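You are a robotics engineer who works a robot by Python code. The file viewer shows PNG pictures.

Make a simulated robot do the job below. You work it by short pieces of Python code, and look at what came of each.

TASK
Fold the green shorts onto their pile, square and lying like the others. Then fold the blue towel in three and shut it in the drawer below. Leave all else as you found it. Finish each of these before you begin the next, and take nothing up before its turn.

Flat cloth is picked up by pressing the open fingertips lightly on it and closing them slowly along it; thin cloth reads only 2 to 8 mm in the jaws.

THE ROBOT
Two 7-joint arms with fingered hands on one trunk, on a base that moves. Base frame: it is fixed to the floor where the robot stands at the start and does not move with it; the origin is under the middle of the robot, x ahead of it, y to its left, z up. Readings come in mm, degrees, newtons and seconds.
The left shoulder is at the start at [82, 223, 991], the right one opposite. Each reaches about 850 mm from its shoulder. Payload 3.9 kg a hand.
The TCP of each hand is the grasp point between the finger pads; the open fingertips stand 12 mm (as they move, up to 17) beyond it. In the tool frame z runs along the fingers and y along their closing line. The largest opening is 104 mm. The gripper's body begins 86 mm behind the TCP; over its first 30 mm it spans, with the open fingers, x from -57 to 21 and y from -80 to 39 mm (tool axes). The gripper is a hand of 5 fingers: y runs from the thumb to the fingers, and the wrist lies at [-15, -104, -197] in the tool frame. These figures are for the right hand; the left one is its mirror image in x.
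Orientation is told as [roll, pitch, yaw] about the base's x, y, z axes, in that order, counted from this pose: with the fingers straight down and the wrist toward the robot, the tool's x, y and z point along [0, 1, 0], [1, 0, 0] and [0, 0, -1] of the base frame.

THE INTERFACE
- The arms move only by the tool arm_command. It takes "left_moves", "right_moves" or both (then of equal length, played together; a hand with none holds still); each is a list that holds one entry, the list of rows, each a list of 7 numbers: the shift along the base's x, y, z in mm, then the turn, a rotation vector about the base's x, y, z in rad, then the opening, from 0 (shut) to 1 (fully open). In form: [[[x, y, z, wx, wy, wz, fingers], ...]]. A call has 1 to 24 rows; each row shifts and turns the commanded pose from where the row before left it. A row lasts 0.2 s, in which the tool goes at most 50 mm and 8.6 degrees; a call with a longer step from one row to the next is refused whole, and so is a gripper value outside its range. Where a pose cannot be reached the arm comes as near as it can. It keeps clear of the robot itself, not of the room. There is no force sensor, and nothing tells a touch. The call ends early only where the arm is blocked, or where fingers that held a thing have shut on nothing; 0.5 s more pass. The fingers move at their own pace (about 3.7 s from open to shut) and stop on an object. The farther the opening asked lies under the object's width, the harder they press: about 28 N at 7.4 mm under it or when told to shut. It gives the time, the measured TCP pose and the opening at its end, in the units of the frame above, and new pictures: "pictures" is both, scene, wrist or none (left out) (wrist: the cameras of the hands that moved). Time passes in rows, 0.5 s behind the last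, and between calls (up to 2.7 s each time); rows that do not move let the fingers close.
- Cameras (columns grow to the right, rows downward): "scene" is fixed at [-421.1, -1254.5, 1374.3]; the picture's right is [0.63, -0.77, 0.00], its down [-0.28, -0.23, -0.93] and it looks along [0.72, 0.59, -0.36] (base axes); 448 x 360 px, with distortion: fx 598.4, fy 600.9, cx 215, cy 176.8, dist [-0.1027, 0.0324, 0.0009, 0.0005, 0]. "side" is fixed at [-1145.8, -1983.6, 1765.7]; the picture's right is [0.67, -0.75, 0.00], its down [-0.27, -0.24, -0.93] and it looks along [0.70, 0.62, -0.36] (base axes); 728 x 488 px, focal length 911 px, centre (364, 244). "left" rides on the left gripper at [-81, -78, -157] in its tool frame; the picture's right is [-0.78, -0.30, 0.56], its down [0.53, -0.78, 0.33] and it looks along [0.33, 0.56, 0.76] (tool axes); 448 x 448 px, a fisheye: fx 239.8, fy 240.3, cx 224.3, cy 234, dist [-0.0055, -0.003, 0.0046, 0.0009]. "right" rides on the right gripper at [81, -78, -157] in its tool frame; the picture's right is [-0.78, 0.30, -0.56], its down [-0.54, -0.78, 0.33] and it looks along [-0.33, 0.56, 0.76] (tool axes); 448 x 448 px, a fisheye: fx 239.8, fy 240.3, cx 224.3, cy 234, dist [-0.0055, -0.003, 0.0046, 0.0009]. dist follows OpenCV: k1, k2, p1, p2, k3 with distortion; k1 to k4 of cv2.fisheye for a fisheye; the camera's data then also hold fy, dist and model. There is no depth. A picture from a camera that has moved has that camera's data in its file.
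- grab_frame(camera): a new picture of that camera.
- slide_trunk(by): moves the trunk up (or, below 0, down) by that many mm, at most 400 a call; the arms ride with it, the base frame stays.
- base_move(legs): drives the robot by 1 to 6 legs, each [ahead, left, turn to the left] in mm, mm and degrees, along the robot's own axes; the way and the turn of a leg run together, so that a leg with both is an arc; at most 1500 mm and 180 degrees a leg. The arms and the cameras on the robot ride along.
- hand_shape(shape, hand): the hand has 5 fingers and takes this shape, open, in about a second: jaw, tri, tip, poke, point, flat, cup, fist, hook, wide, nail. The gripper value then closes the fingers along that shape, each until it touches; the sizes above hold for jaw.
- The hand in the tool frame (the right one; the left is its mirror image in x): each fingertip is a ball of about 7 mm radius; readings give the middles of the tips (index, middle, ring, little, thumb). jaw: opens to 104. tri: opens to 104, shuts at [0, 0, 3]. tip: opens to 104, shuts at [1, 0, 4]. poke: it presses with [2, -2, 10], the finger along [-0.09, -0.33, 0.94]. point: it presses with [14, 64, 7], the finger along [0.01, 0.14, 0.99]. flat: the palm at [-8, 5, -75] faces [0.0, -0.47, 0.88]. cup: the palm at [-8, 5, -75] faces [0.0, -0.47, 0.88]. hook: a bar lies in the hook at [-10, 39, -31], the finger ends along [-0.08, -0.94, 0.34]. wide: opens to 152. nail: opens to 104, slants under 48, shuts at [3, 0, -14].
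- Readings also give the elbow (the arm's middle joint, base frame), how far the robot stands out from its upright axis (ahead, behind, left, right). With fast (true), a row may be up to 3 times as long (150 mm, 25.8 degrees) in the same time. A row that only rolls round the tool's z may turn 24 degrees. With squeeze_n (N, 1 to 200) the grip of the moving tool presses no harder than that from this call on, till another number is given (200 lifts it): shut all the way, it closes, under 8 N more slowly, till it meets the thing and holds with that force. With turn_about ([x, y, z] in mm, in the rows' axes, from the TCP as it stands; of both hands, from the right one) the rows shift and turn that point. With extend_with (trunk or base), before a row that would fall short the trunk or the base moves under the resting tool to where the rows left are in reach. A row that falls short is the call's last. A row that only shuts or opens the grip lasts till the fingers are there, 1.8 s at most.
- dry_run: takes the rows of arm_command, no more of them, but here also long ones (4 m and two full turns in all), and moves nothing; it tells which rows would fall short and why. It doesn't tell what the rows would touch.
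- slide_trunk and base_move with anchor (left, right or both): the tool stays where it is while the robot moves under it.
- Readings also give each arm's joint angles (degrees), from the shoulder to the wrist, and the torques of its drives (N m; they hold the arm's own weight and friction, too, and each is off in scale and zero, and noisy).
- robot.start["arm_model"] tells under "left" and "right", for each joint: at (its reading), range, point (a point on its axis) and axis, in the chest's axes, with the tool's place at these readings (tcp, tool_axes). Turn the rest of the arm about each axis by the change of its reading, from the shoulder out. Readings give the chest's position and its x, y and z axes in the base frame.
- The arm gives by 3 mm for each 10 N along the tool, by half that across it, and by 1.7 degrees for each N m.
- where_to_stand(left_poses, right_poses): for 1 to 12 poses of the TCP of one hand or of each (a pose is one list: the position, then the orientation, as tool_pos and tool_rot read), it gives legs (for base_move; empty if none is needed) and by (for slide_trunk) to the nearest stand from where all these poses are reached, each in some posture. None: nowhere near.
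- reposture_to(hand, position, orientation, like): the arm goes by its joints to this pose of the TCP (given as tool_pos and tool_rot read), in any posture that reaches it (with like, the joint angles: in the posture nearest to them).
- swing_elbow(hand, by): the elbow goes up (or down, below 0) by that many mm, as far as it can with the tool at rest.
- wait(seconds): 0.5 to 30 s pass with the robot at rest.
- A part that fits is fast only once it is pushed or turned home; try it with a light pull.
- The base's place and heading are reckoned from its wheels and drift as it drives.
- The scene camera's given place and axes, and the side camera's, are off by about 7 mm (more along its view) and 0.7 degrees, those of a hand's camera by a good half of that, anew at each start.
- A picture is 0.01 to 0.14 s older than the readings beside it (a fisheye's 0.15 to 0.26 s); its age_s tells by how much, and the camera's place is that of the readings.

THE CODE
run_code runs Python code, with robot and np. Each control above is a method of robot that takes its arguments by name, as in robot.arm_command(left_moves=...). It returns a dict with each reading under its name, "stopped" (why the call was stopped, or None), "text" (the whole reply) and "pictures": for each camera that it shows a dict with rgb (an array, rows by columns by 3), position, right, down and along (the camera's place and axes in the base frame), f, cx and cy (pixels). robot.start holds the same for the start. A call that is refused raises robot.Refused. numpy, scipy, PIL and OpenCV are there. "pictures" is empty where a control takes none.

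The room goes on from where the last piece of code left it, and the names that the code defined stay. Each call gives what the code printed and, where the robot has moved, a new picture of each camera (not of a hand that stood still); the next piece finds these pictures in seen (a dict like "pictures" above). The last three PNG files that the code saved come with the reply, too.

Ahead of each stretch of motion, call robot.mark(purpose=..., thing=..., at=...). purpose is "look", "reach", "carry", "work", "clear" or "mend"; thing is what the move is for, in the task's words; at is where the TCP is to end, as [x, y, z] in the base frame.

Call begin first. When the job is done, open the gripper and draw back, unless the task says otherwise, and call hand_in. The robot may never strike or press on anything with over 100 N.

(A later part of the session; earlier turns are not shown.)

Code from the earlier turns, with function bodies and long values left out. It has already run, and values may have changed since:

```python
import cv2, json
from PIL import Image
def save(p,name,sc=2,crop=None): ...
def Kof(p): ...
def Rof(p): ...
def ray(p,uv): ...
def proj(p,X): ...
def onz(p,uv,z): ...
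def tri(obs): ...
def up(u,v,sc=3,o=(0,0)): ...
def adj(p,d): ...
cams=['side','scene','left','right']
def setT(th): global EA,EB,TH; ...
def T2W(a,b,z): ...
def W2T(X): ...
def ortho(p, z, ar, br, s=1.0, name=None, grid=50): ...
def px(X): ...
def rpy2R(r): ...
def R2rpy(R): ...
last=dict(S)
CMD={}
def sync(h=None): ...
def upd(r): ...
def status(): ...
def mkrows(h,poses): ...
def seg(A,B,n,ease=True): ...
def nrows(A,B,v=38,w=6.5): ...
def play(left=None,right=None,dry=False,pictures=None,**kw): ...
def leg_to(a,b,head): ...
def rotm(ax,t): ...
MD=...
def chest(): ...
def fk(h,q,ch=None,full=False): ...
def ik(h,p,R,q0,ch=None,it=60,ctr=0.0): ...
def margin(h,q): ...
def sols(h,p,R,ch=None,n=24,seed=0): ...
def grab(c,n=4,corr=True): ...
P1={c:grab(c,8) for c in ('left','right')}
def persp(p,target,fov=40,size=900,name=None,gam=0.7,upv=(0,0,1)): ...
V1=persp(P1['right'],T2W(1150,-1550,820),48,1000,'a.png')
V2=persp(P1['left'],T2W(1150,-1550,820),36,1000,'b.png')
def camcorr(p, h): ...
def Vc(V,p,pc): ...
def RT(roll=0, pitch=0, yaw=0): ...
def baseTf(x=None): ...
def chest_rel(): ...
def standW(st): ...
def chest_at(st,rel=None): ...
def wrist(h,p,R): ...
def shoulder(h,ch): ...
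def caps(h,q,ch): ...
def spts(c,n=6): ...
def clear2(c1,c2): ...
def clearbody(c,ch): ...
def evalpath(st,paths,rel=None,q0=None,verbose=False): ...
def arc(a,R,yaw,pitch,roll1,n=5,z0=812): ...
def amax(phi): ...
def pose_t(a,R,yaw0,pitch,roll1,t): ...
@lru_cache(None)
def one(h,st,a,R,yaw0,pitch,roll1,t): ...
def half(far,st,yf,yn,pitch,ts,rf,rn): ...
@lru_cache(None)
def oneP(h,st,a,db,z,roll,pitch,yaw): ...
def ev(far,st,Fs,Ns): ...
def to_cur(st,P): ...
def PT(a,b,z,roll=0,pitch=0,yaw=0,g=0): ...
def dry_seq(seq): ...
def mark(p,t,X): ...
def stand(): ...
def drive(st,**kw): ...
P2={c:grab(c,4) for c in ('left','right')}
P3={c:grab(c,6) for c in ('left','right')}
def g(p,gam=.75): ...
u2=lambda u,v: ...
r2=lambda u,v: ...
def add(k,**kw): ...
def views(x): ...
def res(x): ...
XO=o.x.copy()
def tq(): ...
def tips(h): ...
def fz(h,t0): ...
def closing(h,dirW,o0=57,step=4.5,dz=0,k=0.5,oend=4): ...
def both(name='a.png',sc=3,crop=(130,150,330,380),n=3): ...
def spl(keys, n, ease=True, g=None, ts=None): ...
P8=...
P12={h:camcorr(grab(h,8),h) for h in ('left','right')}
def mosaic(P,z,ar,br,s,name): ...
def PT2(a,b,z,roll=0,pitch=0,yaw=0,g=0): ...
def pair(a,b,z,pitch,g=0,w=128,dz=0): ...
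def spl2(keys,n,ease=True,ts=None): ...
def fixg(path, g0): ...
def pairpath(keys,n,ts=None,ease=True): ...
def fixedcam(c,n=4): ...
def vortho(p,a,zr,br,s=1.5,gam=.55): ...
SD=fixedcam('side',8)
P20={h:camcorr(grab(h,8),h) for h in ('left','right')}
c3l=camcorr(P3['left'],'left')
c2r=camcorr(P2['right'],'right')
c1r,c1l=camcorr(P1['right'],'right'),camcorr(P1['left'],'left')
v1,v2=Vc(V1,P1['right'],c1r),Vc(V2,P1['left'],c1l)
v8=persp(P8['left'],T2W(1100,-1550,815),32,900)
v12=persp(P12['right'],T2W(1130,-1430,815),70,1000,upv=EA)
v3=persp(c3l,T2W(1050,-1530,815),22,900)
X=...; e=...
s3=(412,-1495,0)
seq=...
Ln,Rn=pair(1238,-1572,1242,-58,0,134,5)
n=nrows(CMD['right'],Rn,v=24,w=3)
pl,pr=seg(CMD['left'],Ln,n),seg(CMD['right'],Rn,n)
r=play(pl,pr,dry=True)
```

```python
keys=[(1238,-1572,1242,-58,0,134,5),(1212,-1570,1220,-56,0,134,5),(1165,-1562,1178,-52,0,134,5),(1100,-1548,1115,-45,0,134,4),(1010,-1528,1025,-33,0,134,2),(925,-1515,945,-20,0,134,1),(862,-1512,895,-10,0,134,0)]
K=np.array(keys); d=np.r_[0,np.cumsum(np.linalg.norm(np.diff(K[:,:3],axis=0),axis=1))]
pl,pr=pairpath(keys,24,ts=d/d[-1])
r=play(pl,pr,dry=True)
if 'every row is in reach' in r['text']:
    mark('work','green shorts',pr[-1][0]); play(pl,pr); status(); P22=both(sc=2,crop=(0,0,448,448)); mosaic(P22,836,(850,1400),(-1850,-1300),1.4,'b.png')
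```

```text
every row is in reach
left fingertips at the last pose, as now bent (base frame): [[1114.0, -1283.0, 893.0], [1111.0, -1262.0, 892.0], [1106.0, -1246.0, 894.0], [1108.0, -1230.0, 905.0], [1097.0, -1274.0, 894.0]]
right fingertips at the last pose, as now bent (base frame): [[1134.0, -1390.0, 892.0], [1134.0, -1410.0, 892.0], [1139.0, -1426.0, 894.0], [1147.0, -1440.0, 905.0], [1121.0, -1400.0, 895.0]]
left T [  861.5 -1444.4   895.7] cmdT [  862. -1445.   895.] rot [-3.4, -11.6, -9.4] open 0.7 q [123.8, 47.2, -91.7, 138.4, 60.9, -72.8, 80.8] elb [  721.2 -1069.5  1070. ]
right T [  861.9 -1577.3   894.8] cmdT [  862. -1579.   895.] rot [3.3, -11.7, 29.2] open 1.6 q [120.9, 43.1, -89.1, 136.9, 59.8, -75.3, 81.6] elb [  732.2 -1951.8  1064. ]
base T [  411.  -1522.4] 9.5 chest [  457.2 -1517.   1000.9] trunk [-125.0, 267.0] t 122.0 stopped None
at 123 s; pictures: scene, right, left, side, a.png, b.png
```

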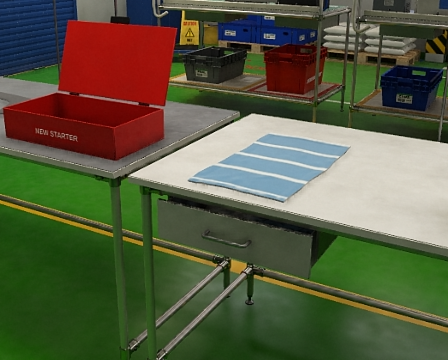

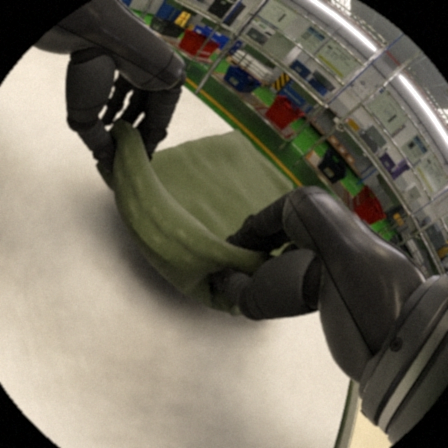

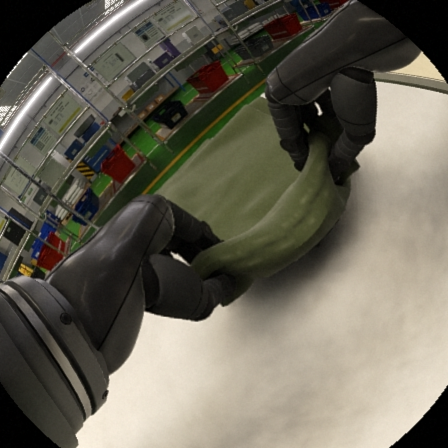

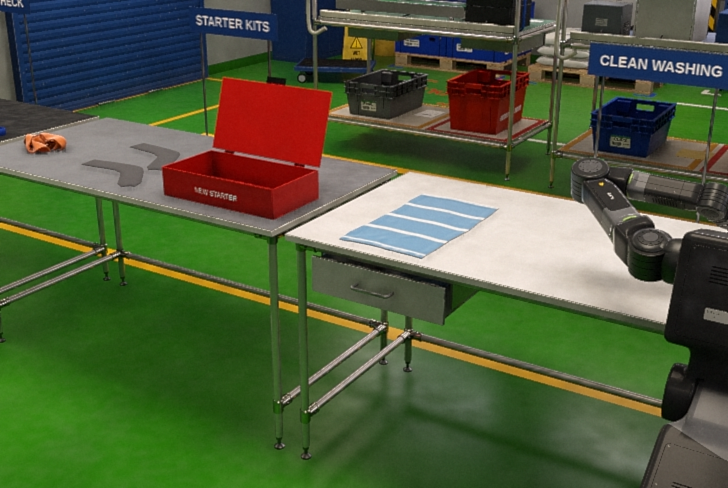

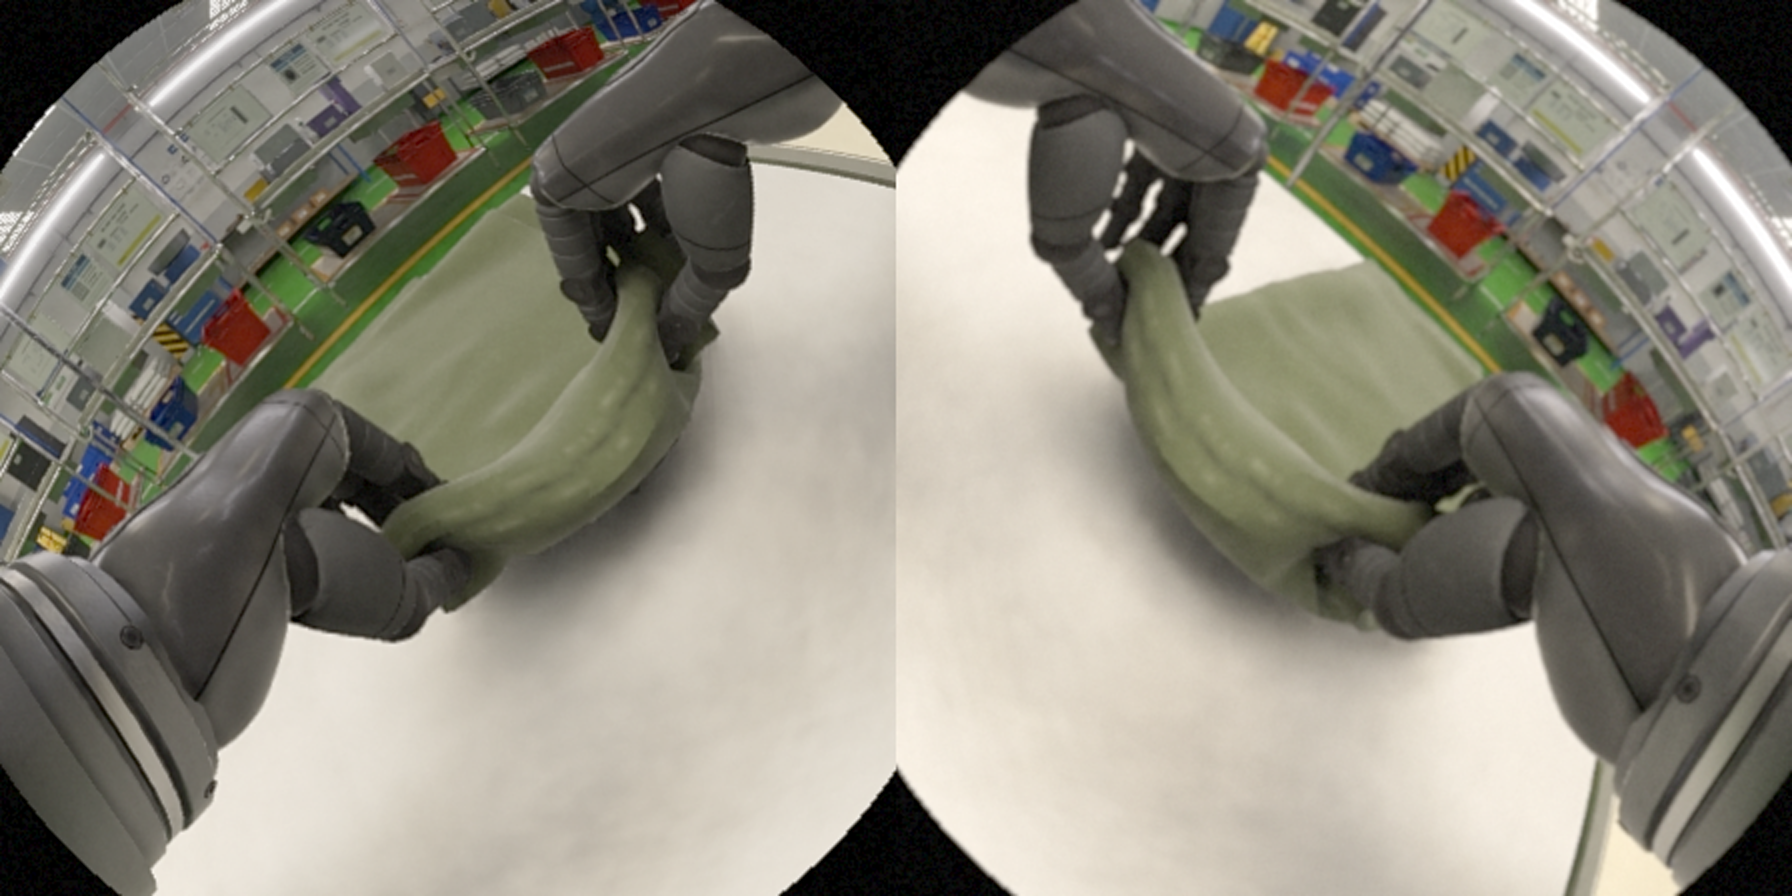

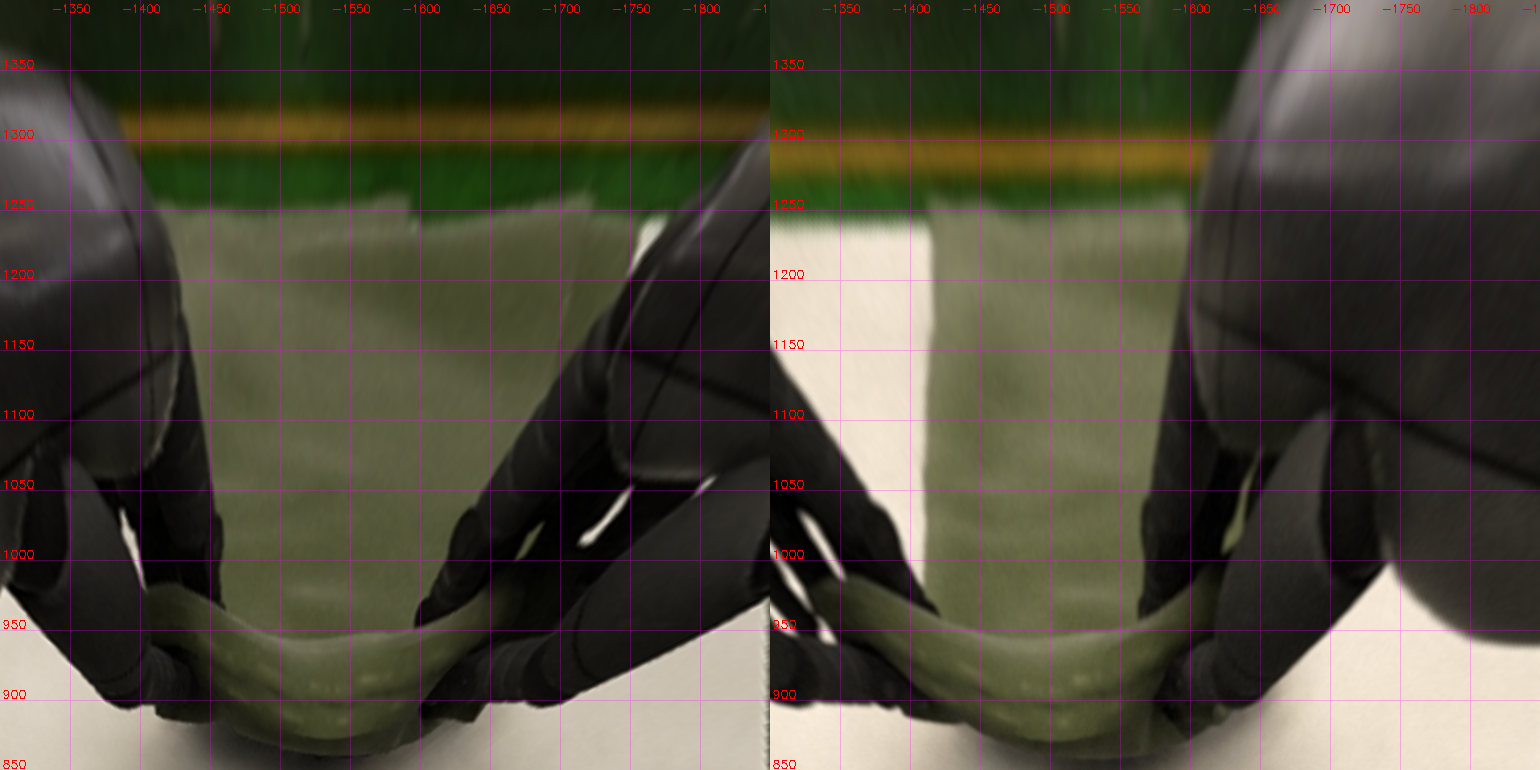

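```python
P22={h:camcorr(grab(h,10),h) for h in ('left','right')}
def enh(im):
    x=im.astype(float); lum=x.mean(2,keepdims=True); b=cv2.GaussianBlur(lum,(0,0),25)[...,None]; m=(x[...,1]>x[...,2]+12)[...,None]
    return np.clip(x+np.clip(lum-b,-12,12)*2.0,0,255).astype(np.uint8)
va=persp(P22['left'],T2W(1120,-1580,836),52,1000,gam=.8); vb=persp(P22['right'],T2W(1100,-1500,836),52,1000,gam=.8)
Image.fromarray(enh(va['rgb'])).save('a.png'); Image.fromarray(enh(vb['rgb'])).save('b.png')
print(W2T(P22['left']['position']),W2T(P22['right']['position']))
```

```text
[  733.  -1476.7  1041. ] [  737.3 -1545.1  1033.1]
at 123 s; pictures: a.png, b.png
```

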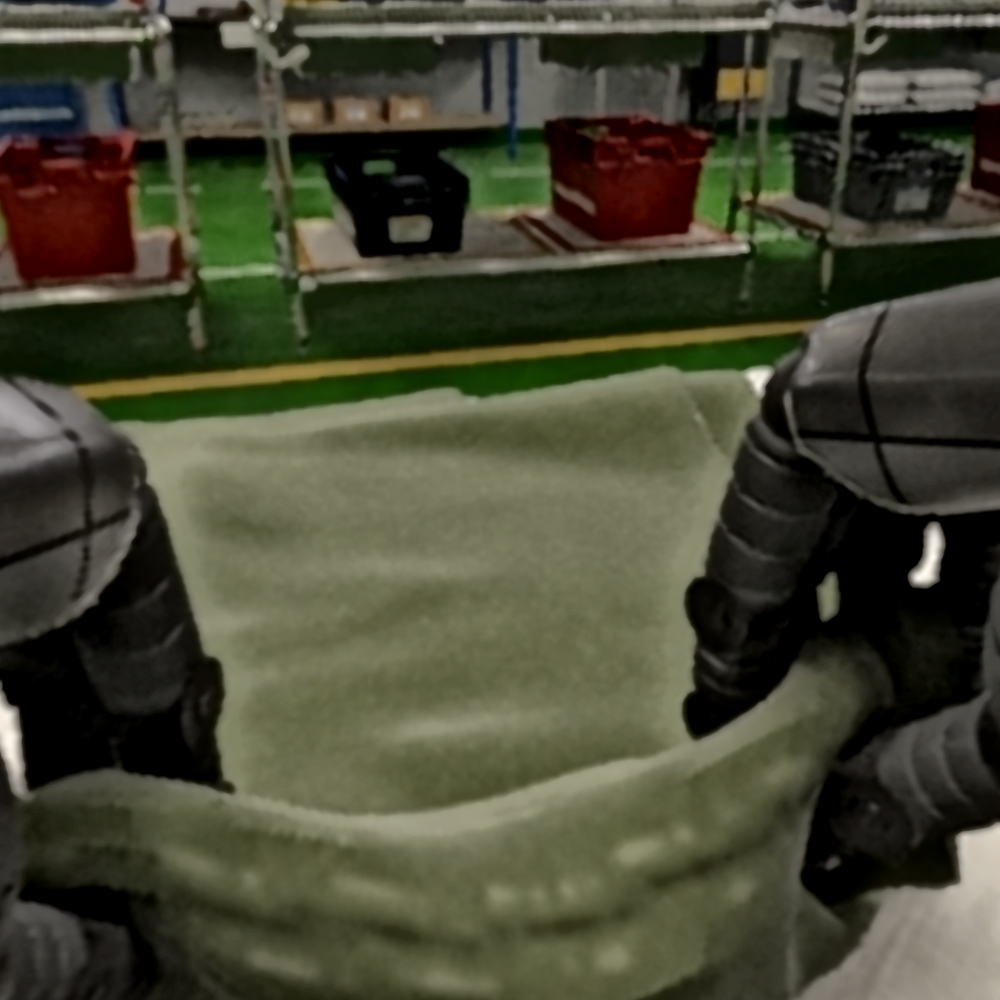

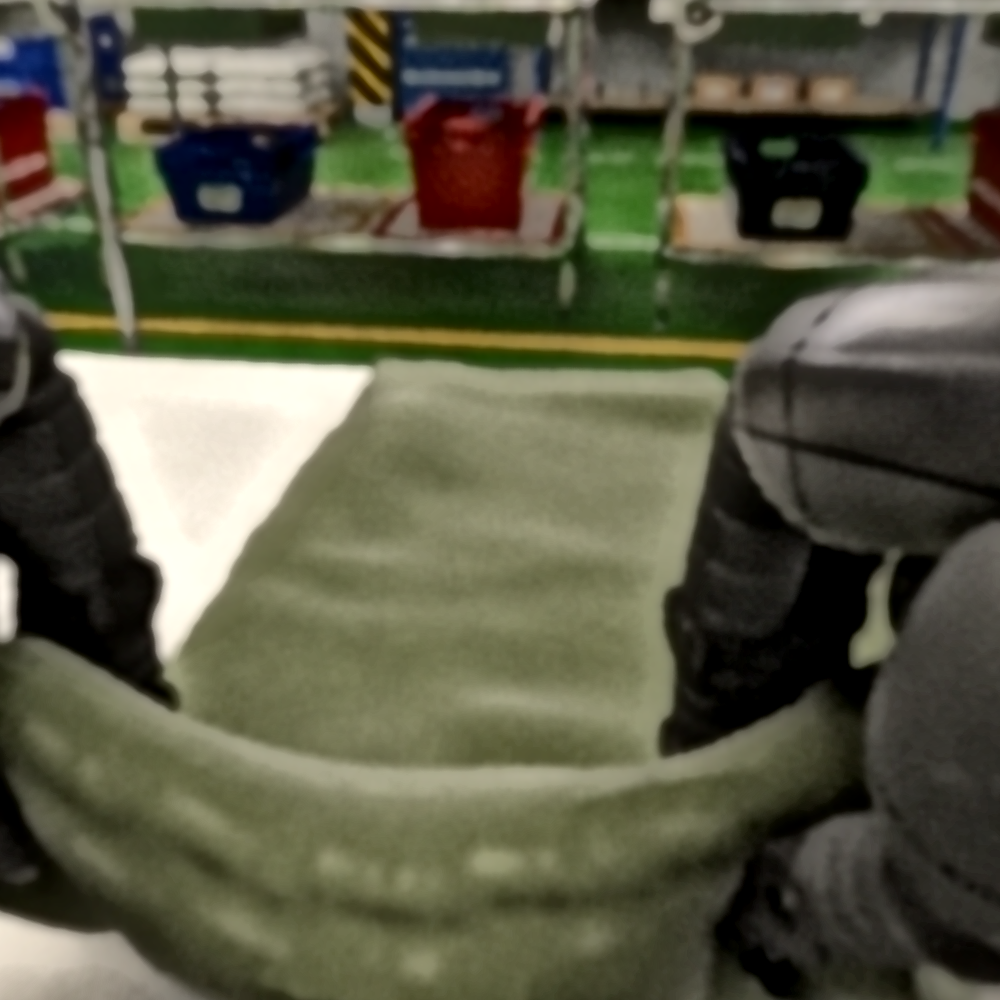

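```python
s1=stand(); sA=(185,-1180,0)
seq=[(s1,*pair(*k)) for k in [(1010,-1520,1045,-30,0,134,2),(1090,-1540,1160,-44,0,134,4),(1040,-1530,1258,-50,0,134,5),(930,-1530,1255,-48,0,134,5)]]
seq+=[(sA,*pair(*k)) for k in [(632,-1205,1215,-42,0,134,5),(720,-1185,1115,-38,0,134,4),(830,-1160,1005,-34,0,134,2),(1020,-1145,836,-34,0,134,0),(1075,-1145,838,-48,0,134,0),(1040,-1145,900,-40,0,134,0)]]
r=dry_seq(seq)
for st,l,r_ in seq[3:6]: print(evalpath(st,{'left':[l],'right':[r_]},q0={h:[140,36,-82,100,60,-60,50] for h in MD})[0])
```

```text
every row is in reach
{'err': 0.1, 'mar': 29.2, 'cl': 14.9, 'body': 48.2, 'elbz': 1129.5}
{'err': 0.1, 'mar': 21.7, 'cl': 14.9, 'body': -13.9, 'elbz': 1138.1}
{'err': 0.1, 'mar': 23.2, 'cl': 14.8, 'body': 88.5, 'elbz': 1071.0}
at 123 s; pictures: scene, side
```

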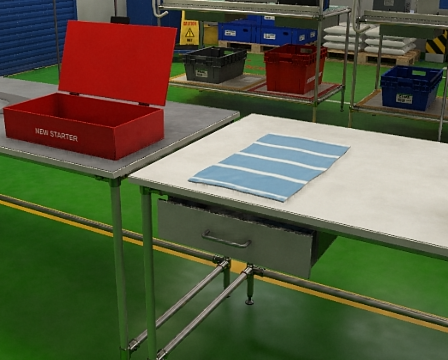

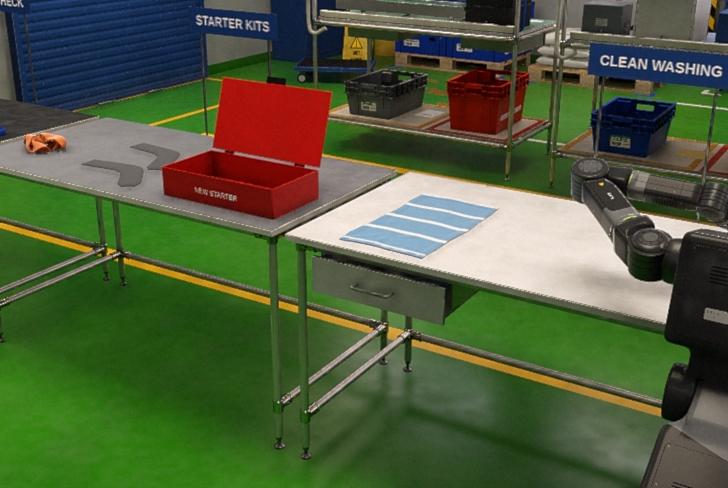

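```python
keys=[(862,-1512,895,-10,0,134,0),(935,-1515,965,-20,0,134,1),(1020,-1524,1055,-31,0,134,2),(1085,-1536,1150,-42,0,134,4),(1085,-1540,1235,-49,0,134,5),(1010,-1540,1258,-50,0,134,5),(930,-1540,1256,-48,0,134,5)]
K=np.array(keys); d=np.r_[0,np.cumsum(np.linalg.norm(np.diff(K[:,:3],axis=0),axis=1))]
pl,pr=pairpath(keys,24,ts=d/d[-1])
r=play(pl,pr,dry=True)
if 'every row is in reach' in r['text']:
    mark('mend','green shorts',pr[-1][0]); play(pl,pr); status(); Pm={h:camcorr(grab(h,2),h) for h in ('left','right')}
    mark('mend','green shorts',T2W(703,-1267,1258)); r=drive(sA); status(); P23=both(sc=2,crop=(0,0,448,448))
    SD=fixedcam('side',6); ta=W2T(last['left_tool_pos'])[0]+8
    Image.fromarray(np.concatenate([vortho(p,ta,(800,1350),(-1430,-1000),1.4) for p in (SD,P23['left'],P23['right'])],1)).save('b.png')
```

```text
every row is in reach
left fingertips at the last pose, as now bent (base frame): [[1184.0, -1298.0, 1259.0], [1182.0, -1278.0, 1260.0], [1176.0, -1262.0, 1260.0], [1171.0, -1247.0, 1272.0], [1171.0, -1288.0, 1252.0]]
right fingertips at the last pose, as now bent (base frame): [[1205.0, -1406.0, 1265.0], [1205.0, -1426.0, 1263.0], [1209.0, -1442.0, 1265.0], [1209.0, -1457.0, 1277.0], [1193.0, -1416.0, 1258.0]]
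left T [  930.  -1472.2  1253.4] cmdT [  930.  -1473.   1253.5] rot [14.0, -47.1, -18.4] open 0.0 q [149.2, 35.4, -78.4, 107.4, 61.8, -71.9, 57.4] elb [  690.7 -1122.   1192. ]
right T [  930.3 -1605.3  1258.3] cmdT [  930.  -1607.   1258.5] rot [-14.1, -47.1, 38.4] open 1.6 q [147.6, 40.8, -75.9, 108.1, 64.2, -70.2, 51.7] elb [  676.2 -1940.9  1175. ]
base T [  411.  -1522.4] 9.5 chest [  456.1 -1517.1  1002.2] trunk [-125.0, 267.0] t 128.1 stopped None
left T [  709.6 -1131.6  1254.3] cmdT [  709.6 -1131.6  1254.3] rot [13.9, -47.1, -18.5] open 0.0 q [149.3, 35.3, -78.3, 107.3, 61.9, -71.9, 57.3] elb [ 471.4 -781.7 1193. ]
right T [  709.9 -1264.3  1258.8] cmdT [  709.9 -1264.3  1258.8] rot [-14.2, -47.0, 38.4] open 1.6 q [147.6, 40.7, -75.9, 108.0, 64.3, -70.2, 51.7] elb [  455.1 -1600.3  1175. ]
base T [  192.6 -1175.6] 9.5 chest [  235.9 -1175.9  1002.1] trunk [-126.0, 266.0] t 134.0 stopped None
at 138 s; pictures: scene, right, left, side, a.png, b.png
```

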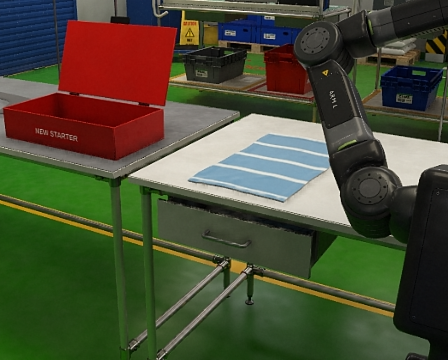

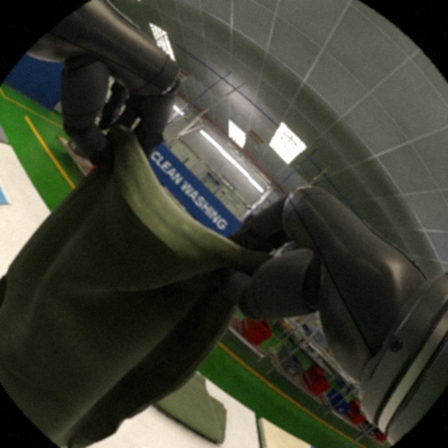

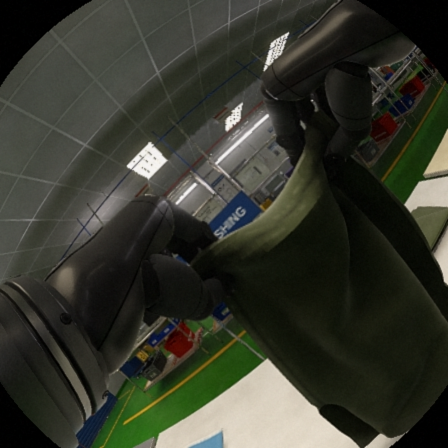

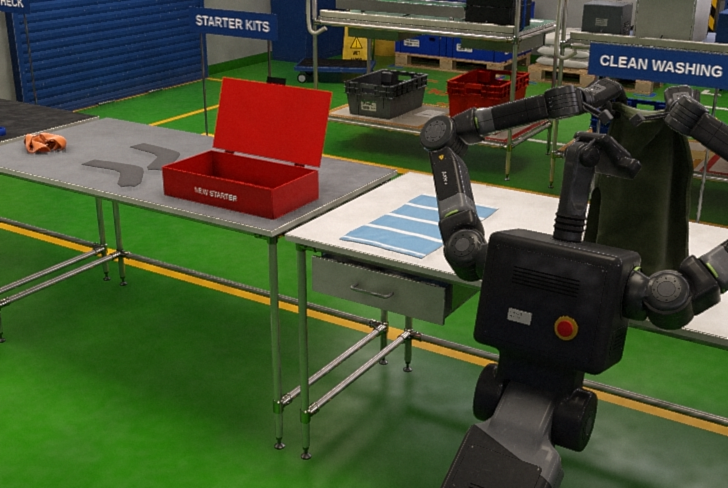

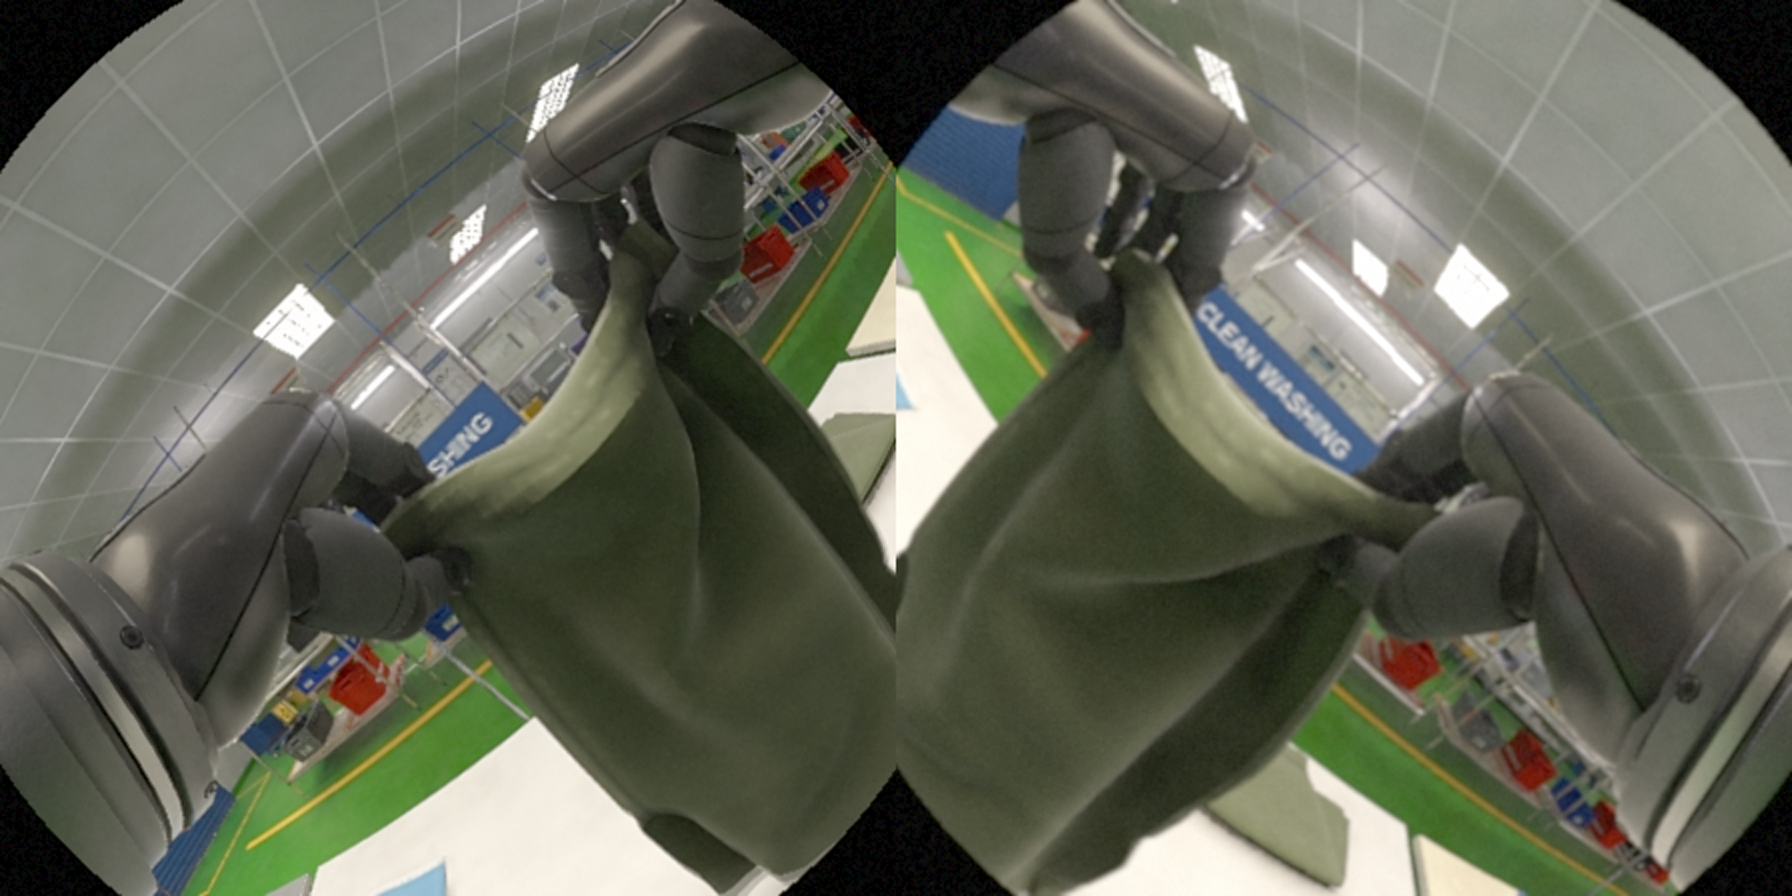

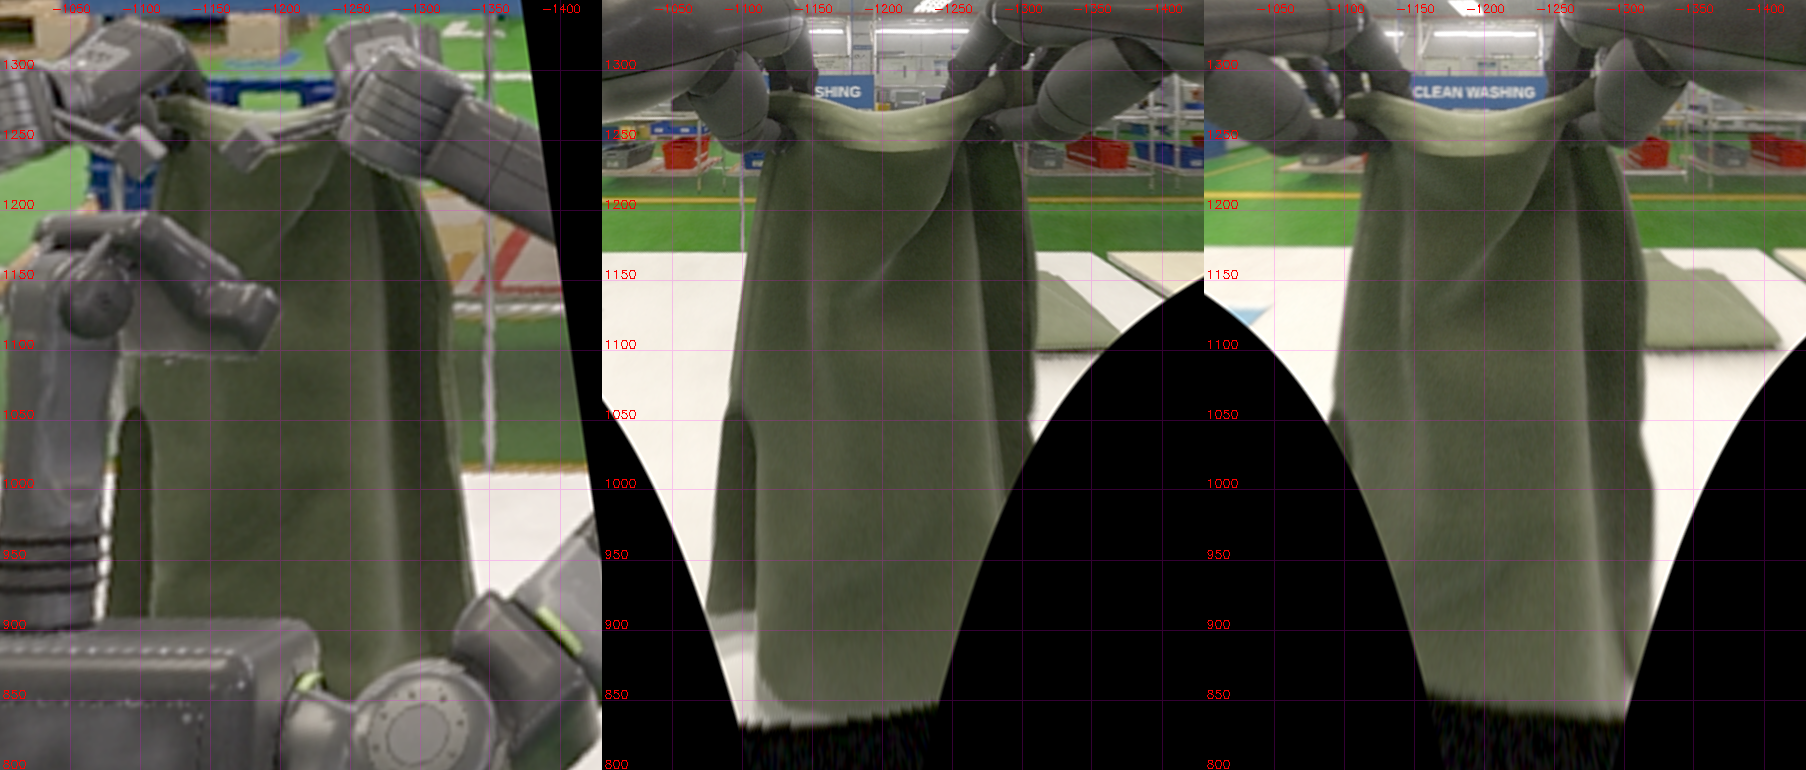

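```python
def arclen(keys):
    K=np.array(keys); d=np.r_[0,np.cumsum(np.linalg.norm(np.diff(K[:,:3],axis=0),axis=1))]; return d/d[-1]
k0=[(709.7,-1198,1256.5,-48,0,134,5),(660,-1200,1246,-42,0,134,5),(618,-1202,1230,-37,0,134,5)]
k1=[(618,-1202,1230,-37,0,134,5),(680,-1196,1190,-38,0,134,5),(742,-1184,1140,-37,0,134,4),(832,-1166,1050,-35,0,134,2),(932,-1150,945,-33,0,134,1),(1028,-1145,840,-32,0,134,0)]
a0,b0=pairpath(k0,6); a1,b1=pairpath(k1,24,ts=arclen(k1))
r=play(a0+a1[1::2],b0+b1[1::2],dry=True)
if 'every row is in reach' in r['text']:
    mark('mend','green shorts',b1[-1][0]); r=play(a0,b0)
    if not r['stopped']: play(a1,b1)
    status(); P24=both(sc=2,crop=(0,0,448,448)); SD=fixedcam('side',6); ortho(SD,808,(550,1250),(-1450,-950),1.4,'b.png')
```

```text
every row is in reach
left fingertips at the last pose, as now bent (base frame): [[1213.0, -893.0, 841.0], [1211.0, -872.0, 842.0], [1206.0, -856.0, 843.0], [1204.0, -841.0, 855.0], [1198.0, -884.0, 838.0]]
right fingertips at the last pose, as now bent (base frame): [[1234.0, -1002.0, 843.0], [1234.0, -1021.0, 841.0], [1239.0, -1038.0, 843.0], [1242.0, -1053.0, 856.0], [1221.0, -1012.0, 839.0]]
left T [ 1028.2 -1077.6   839.6] cmdT [ 1028. -1078.   840.] rot [5.2, -32.4, -12.5] open 0.0 q [102.3, 22.7, -93.8, 57.4, 44.6, -22.7, 45.2] elb [ 585.5 -848.6  980. ]
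right T [ 1027.8 -1211.7   839.4] cmdT [ 1028. -1212.   840.] rot [-4.9, -32.6, 32.5] open 1.6 q [101.2, 12.8, -91.8, 51.5, 40.4, -25.2, 48.4] elb [  593.3 -1455.1   974. ]
base T [  192.6 -1175.5] 9.4 chest [  238.7 -1175.7  1001.7] trunk [-126.0, 266.0] t 146.5 stopped None
at 146 s; pictures: scene, right, left, side, a.png, b.png
```

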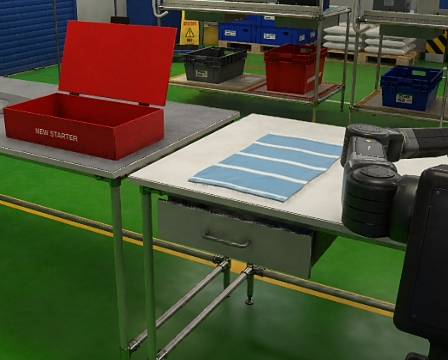

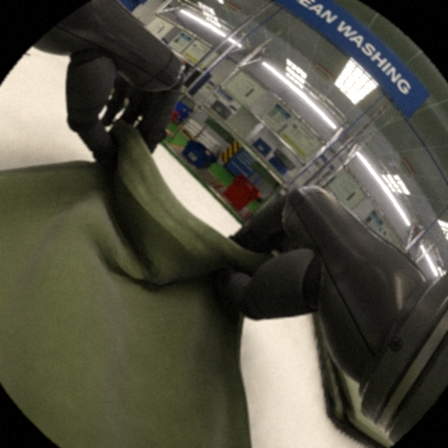

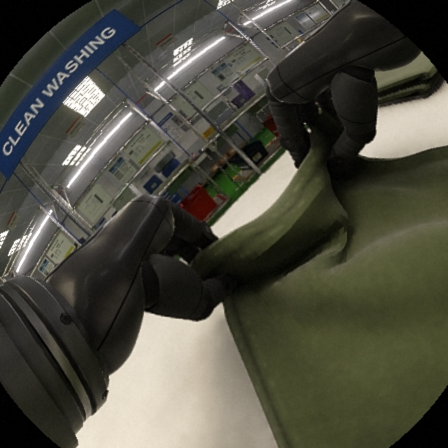

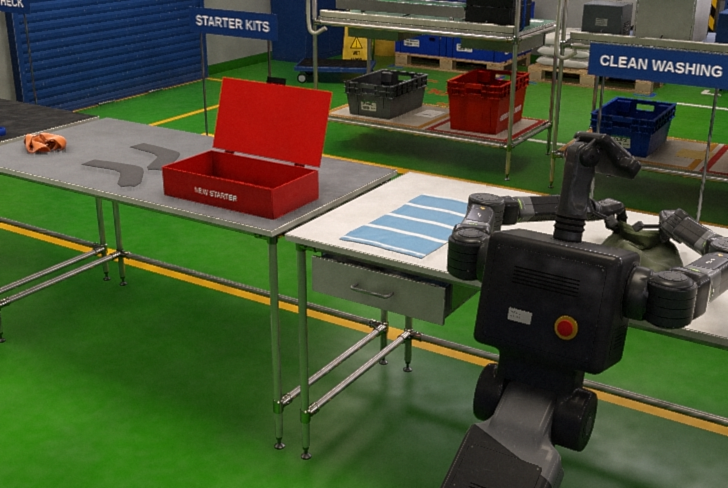

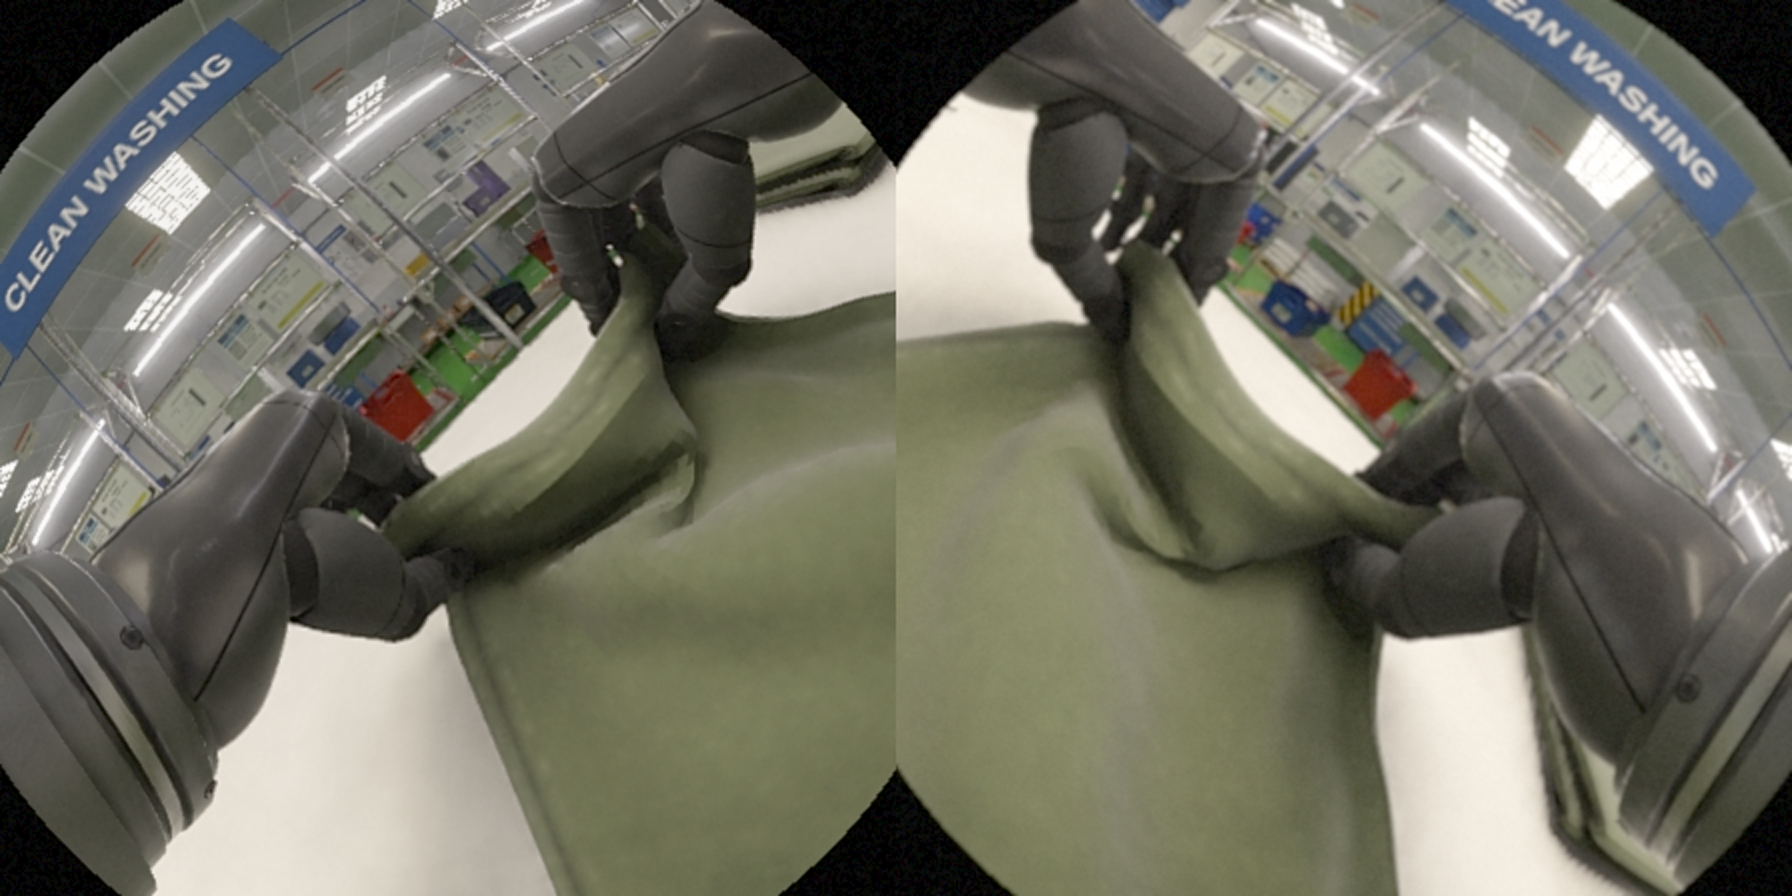

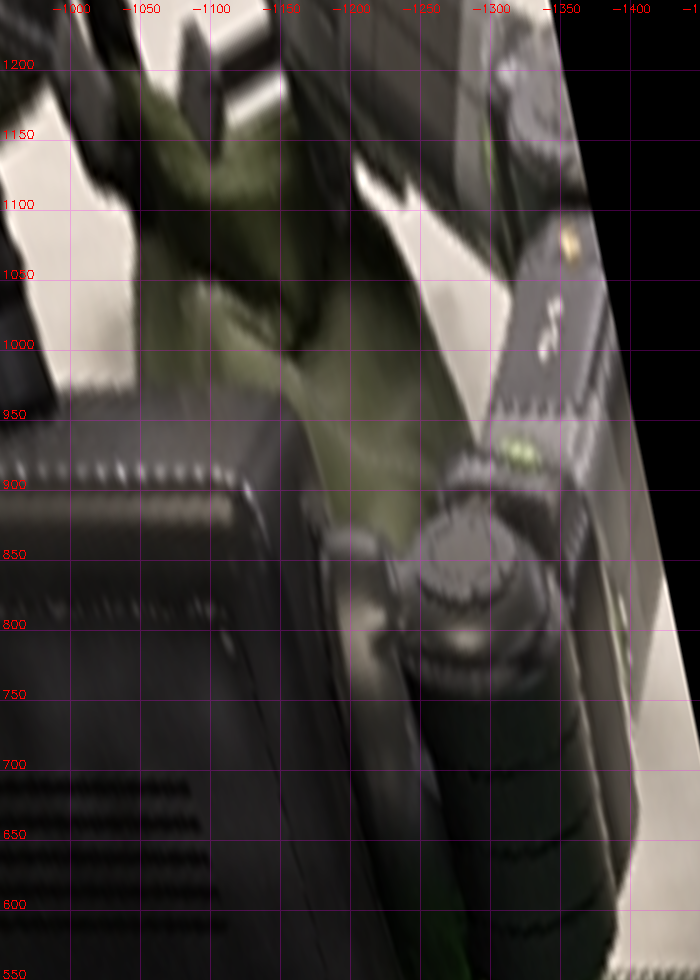

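```python
keys=[(1028,-1145,840,-32,0,134,0),(1040,-1145,840,-34,.25,134,0),(1062,-1145,845,-39,.45,136,0),(1084,-1145,852,-44,.45,140,0),(1075,-1147,905,-38,.45,150,0),(990,-1160,1000,-16,.45,190,0),(900,-1180,1040,-2,.45,230,0)]
pl,pr=pairpath(keys,24,ts=np.array([0,5,9,12,15,20,24])/24,ease=False); fixg(pl,0); fixg(pr,0)
r=play(pl,pr,dry=True)
if 'every row is in reach' in r['text']:
    mark('clear','green shorts',pr[-1][0]); play(pl,pr); status(); P25=both(sc=2,crop=(0,0,448,448),n=6); mosaic(P25,808,(550,1350),(-1500,-950),1.35,'b.png')
```

```text
every row is in reach
left fingertips at the last pose, as now bent (base frame): [[1084.0, -902.0, 1035.0], [1083.0, -882.0, 1035.0], [1078.0, -865.0, 1037.0], [1082.0, -849.0, 1047.0], [1069.0, -893.0, 1039.0]]
right fingertips at the last pose, as now bent (base frame): [[1123.0, -1105.0, 1036.0], [1122.0, -1125.0, 1036.0], [1128.0, -1142.0, 1037.0], [1137.0, -1155.0, 1048.0], [1110.0, -1116.0, 1040.0]]
left T [  901.3 -1064.7  1039.8] cmdT [  900. -1065.  1040.] rot [-5.8, -4.2, -9.0] open 46.7 q [137.9, 22.2, -110.5, 56.8, 114.3, -60.1, 16.1] elb [ 538.7 -849.4 1159. ]
right T [  900.1 -1295.1  1039.3] cmdT [  900. -1295.  1040.] rot [5.7, -4.2, 28.8] open 43.7 q [133.4, 22.6, -100.7, 56.0, 106.2, -64.2, 16.8] elb [  542.  -1510.1  1141. ]
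base T [  192.6 -1175.5] 9.4 chest [  237.9 -1175.9  1002.4] trunk [-126.0, 266.0] t 152.0 stopped None
at 152 s; pictures: scene, right, left, side, a.png, b.png
```

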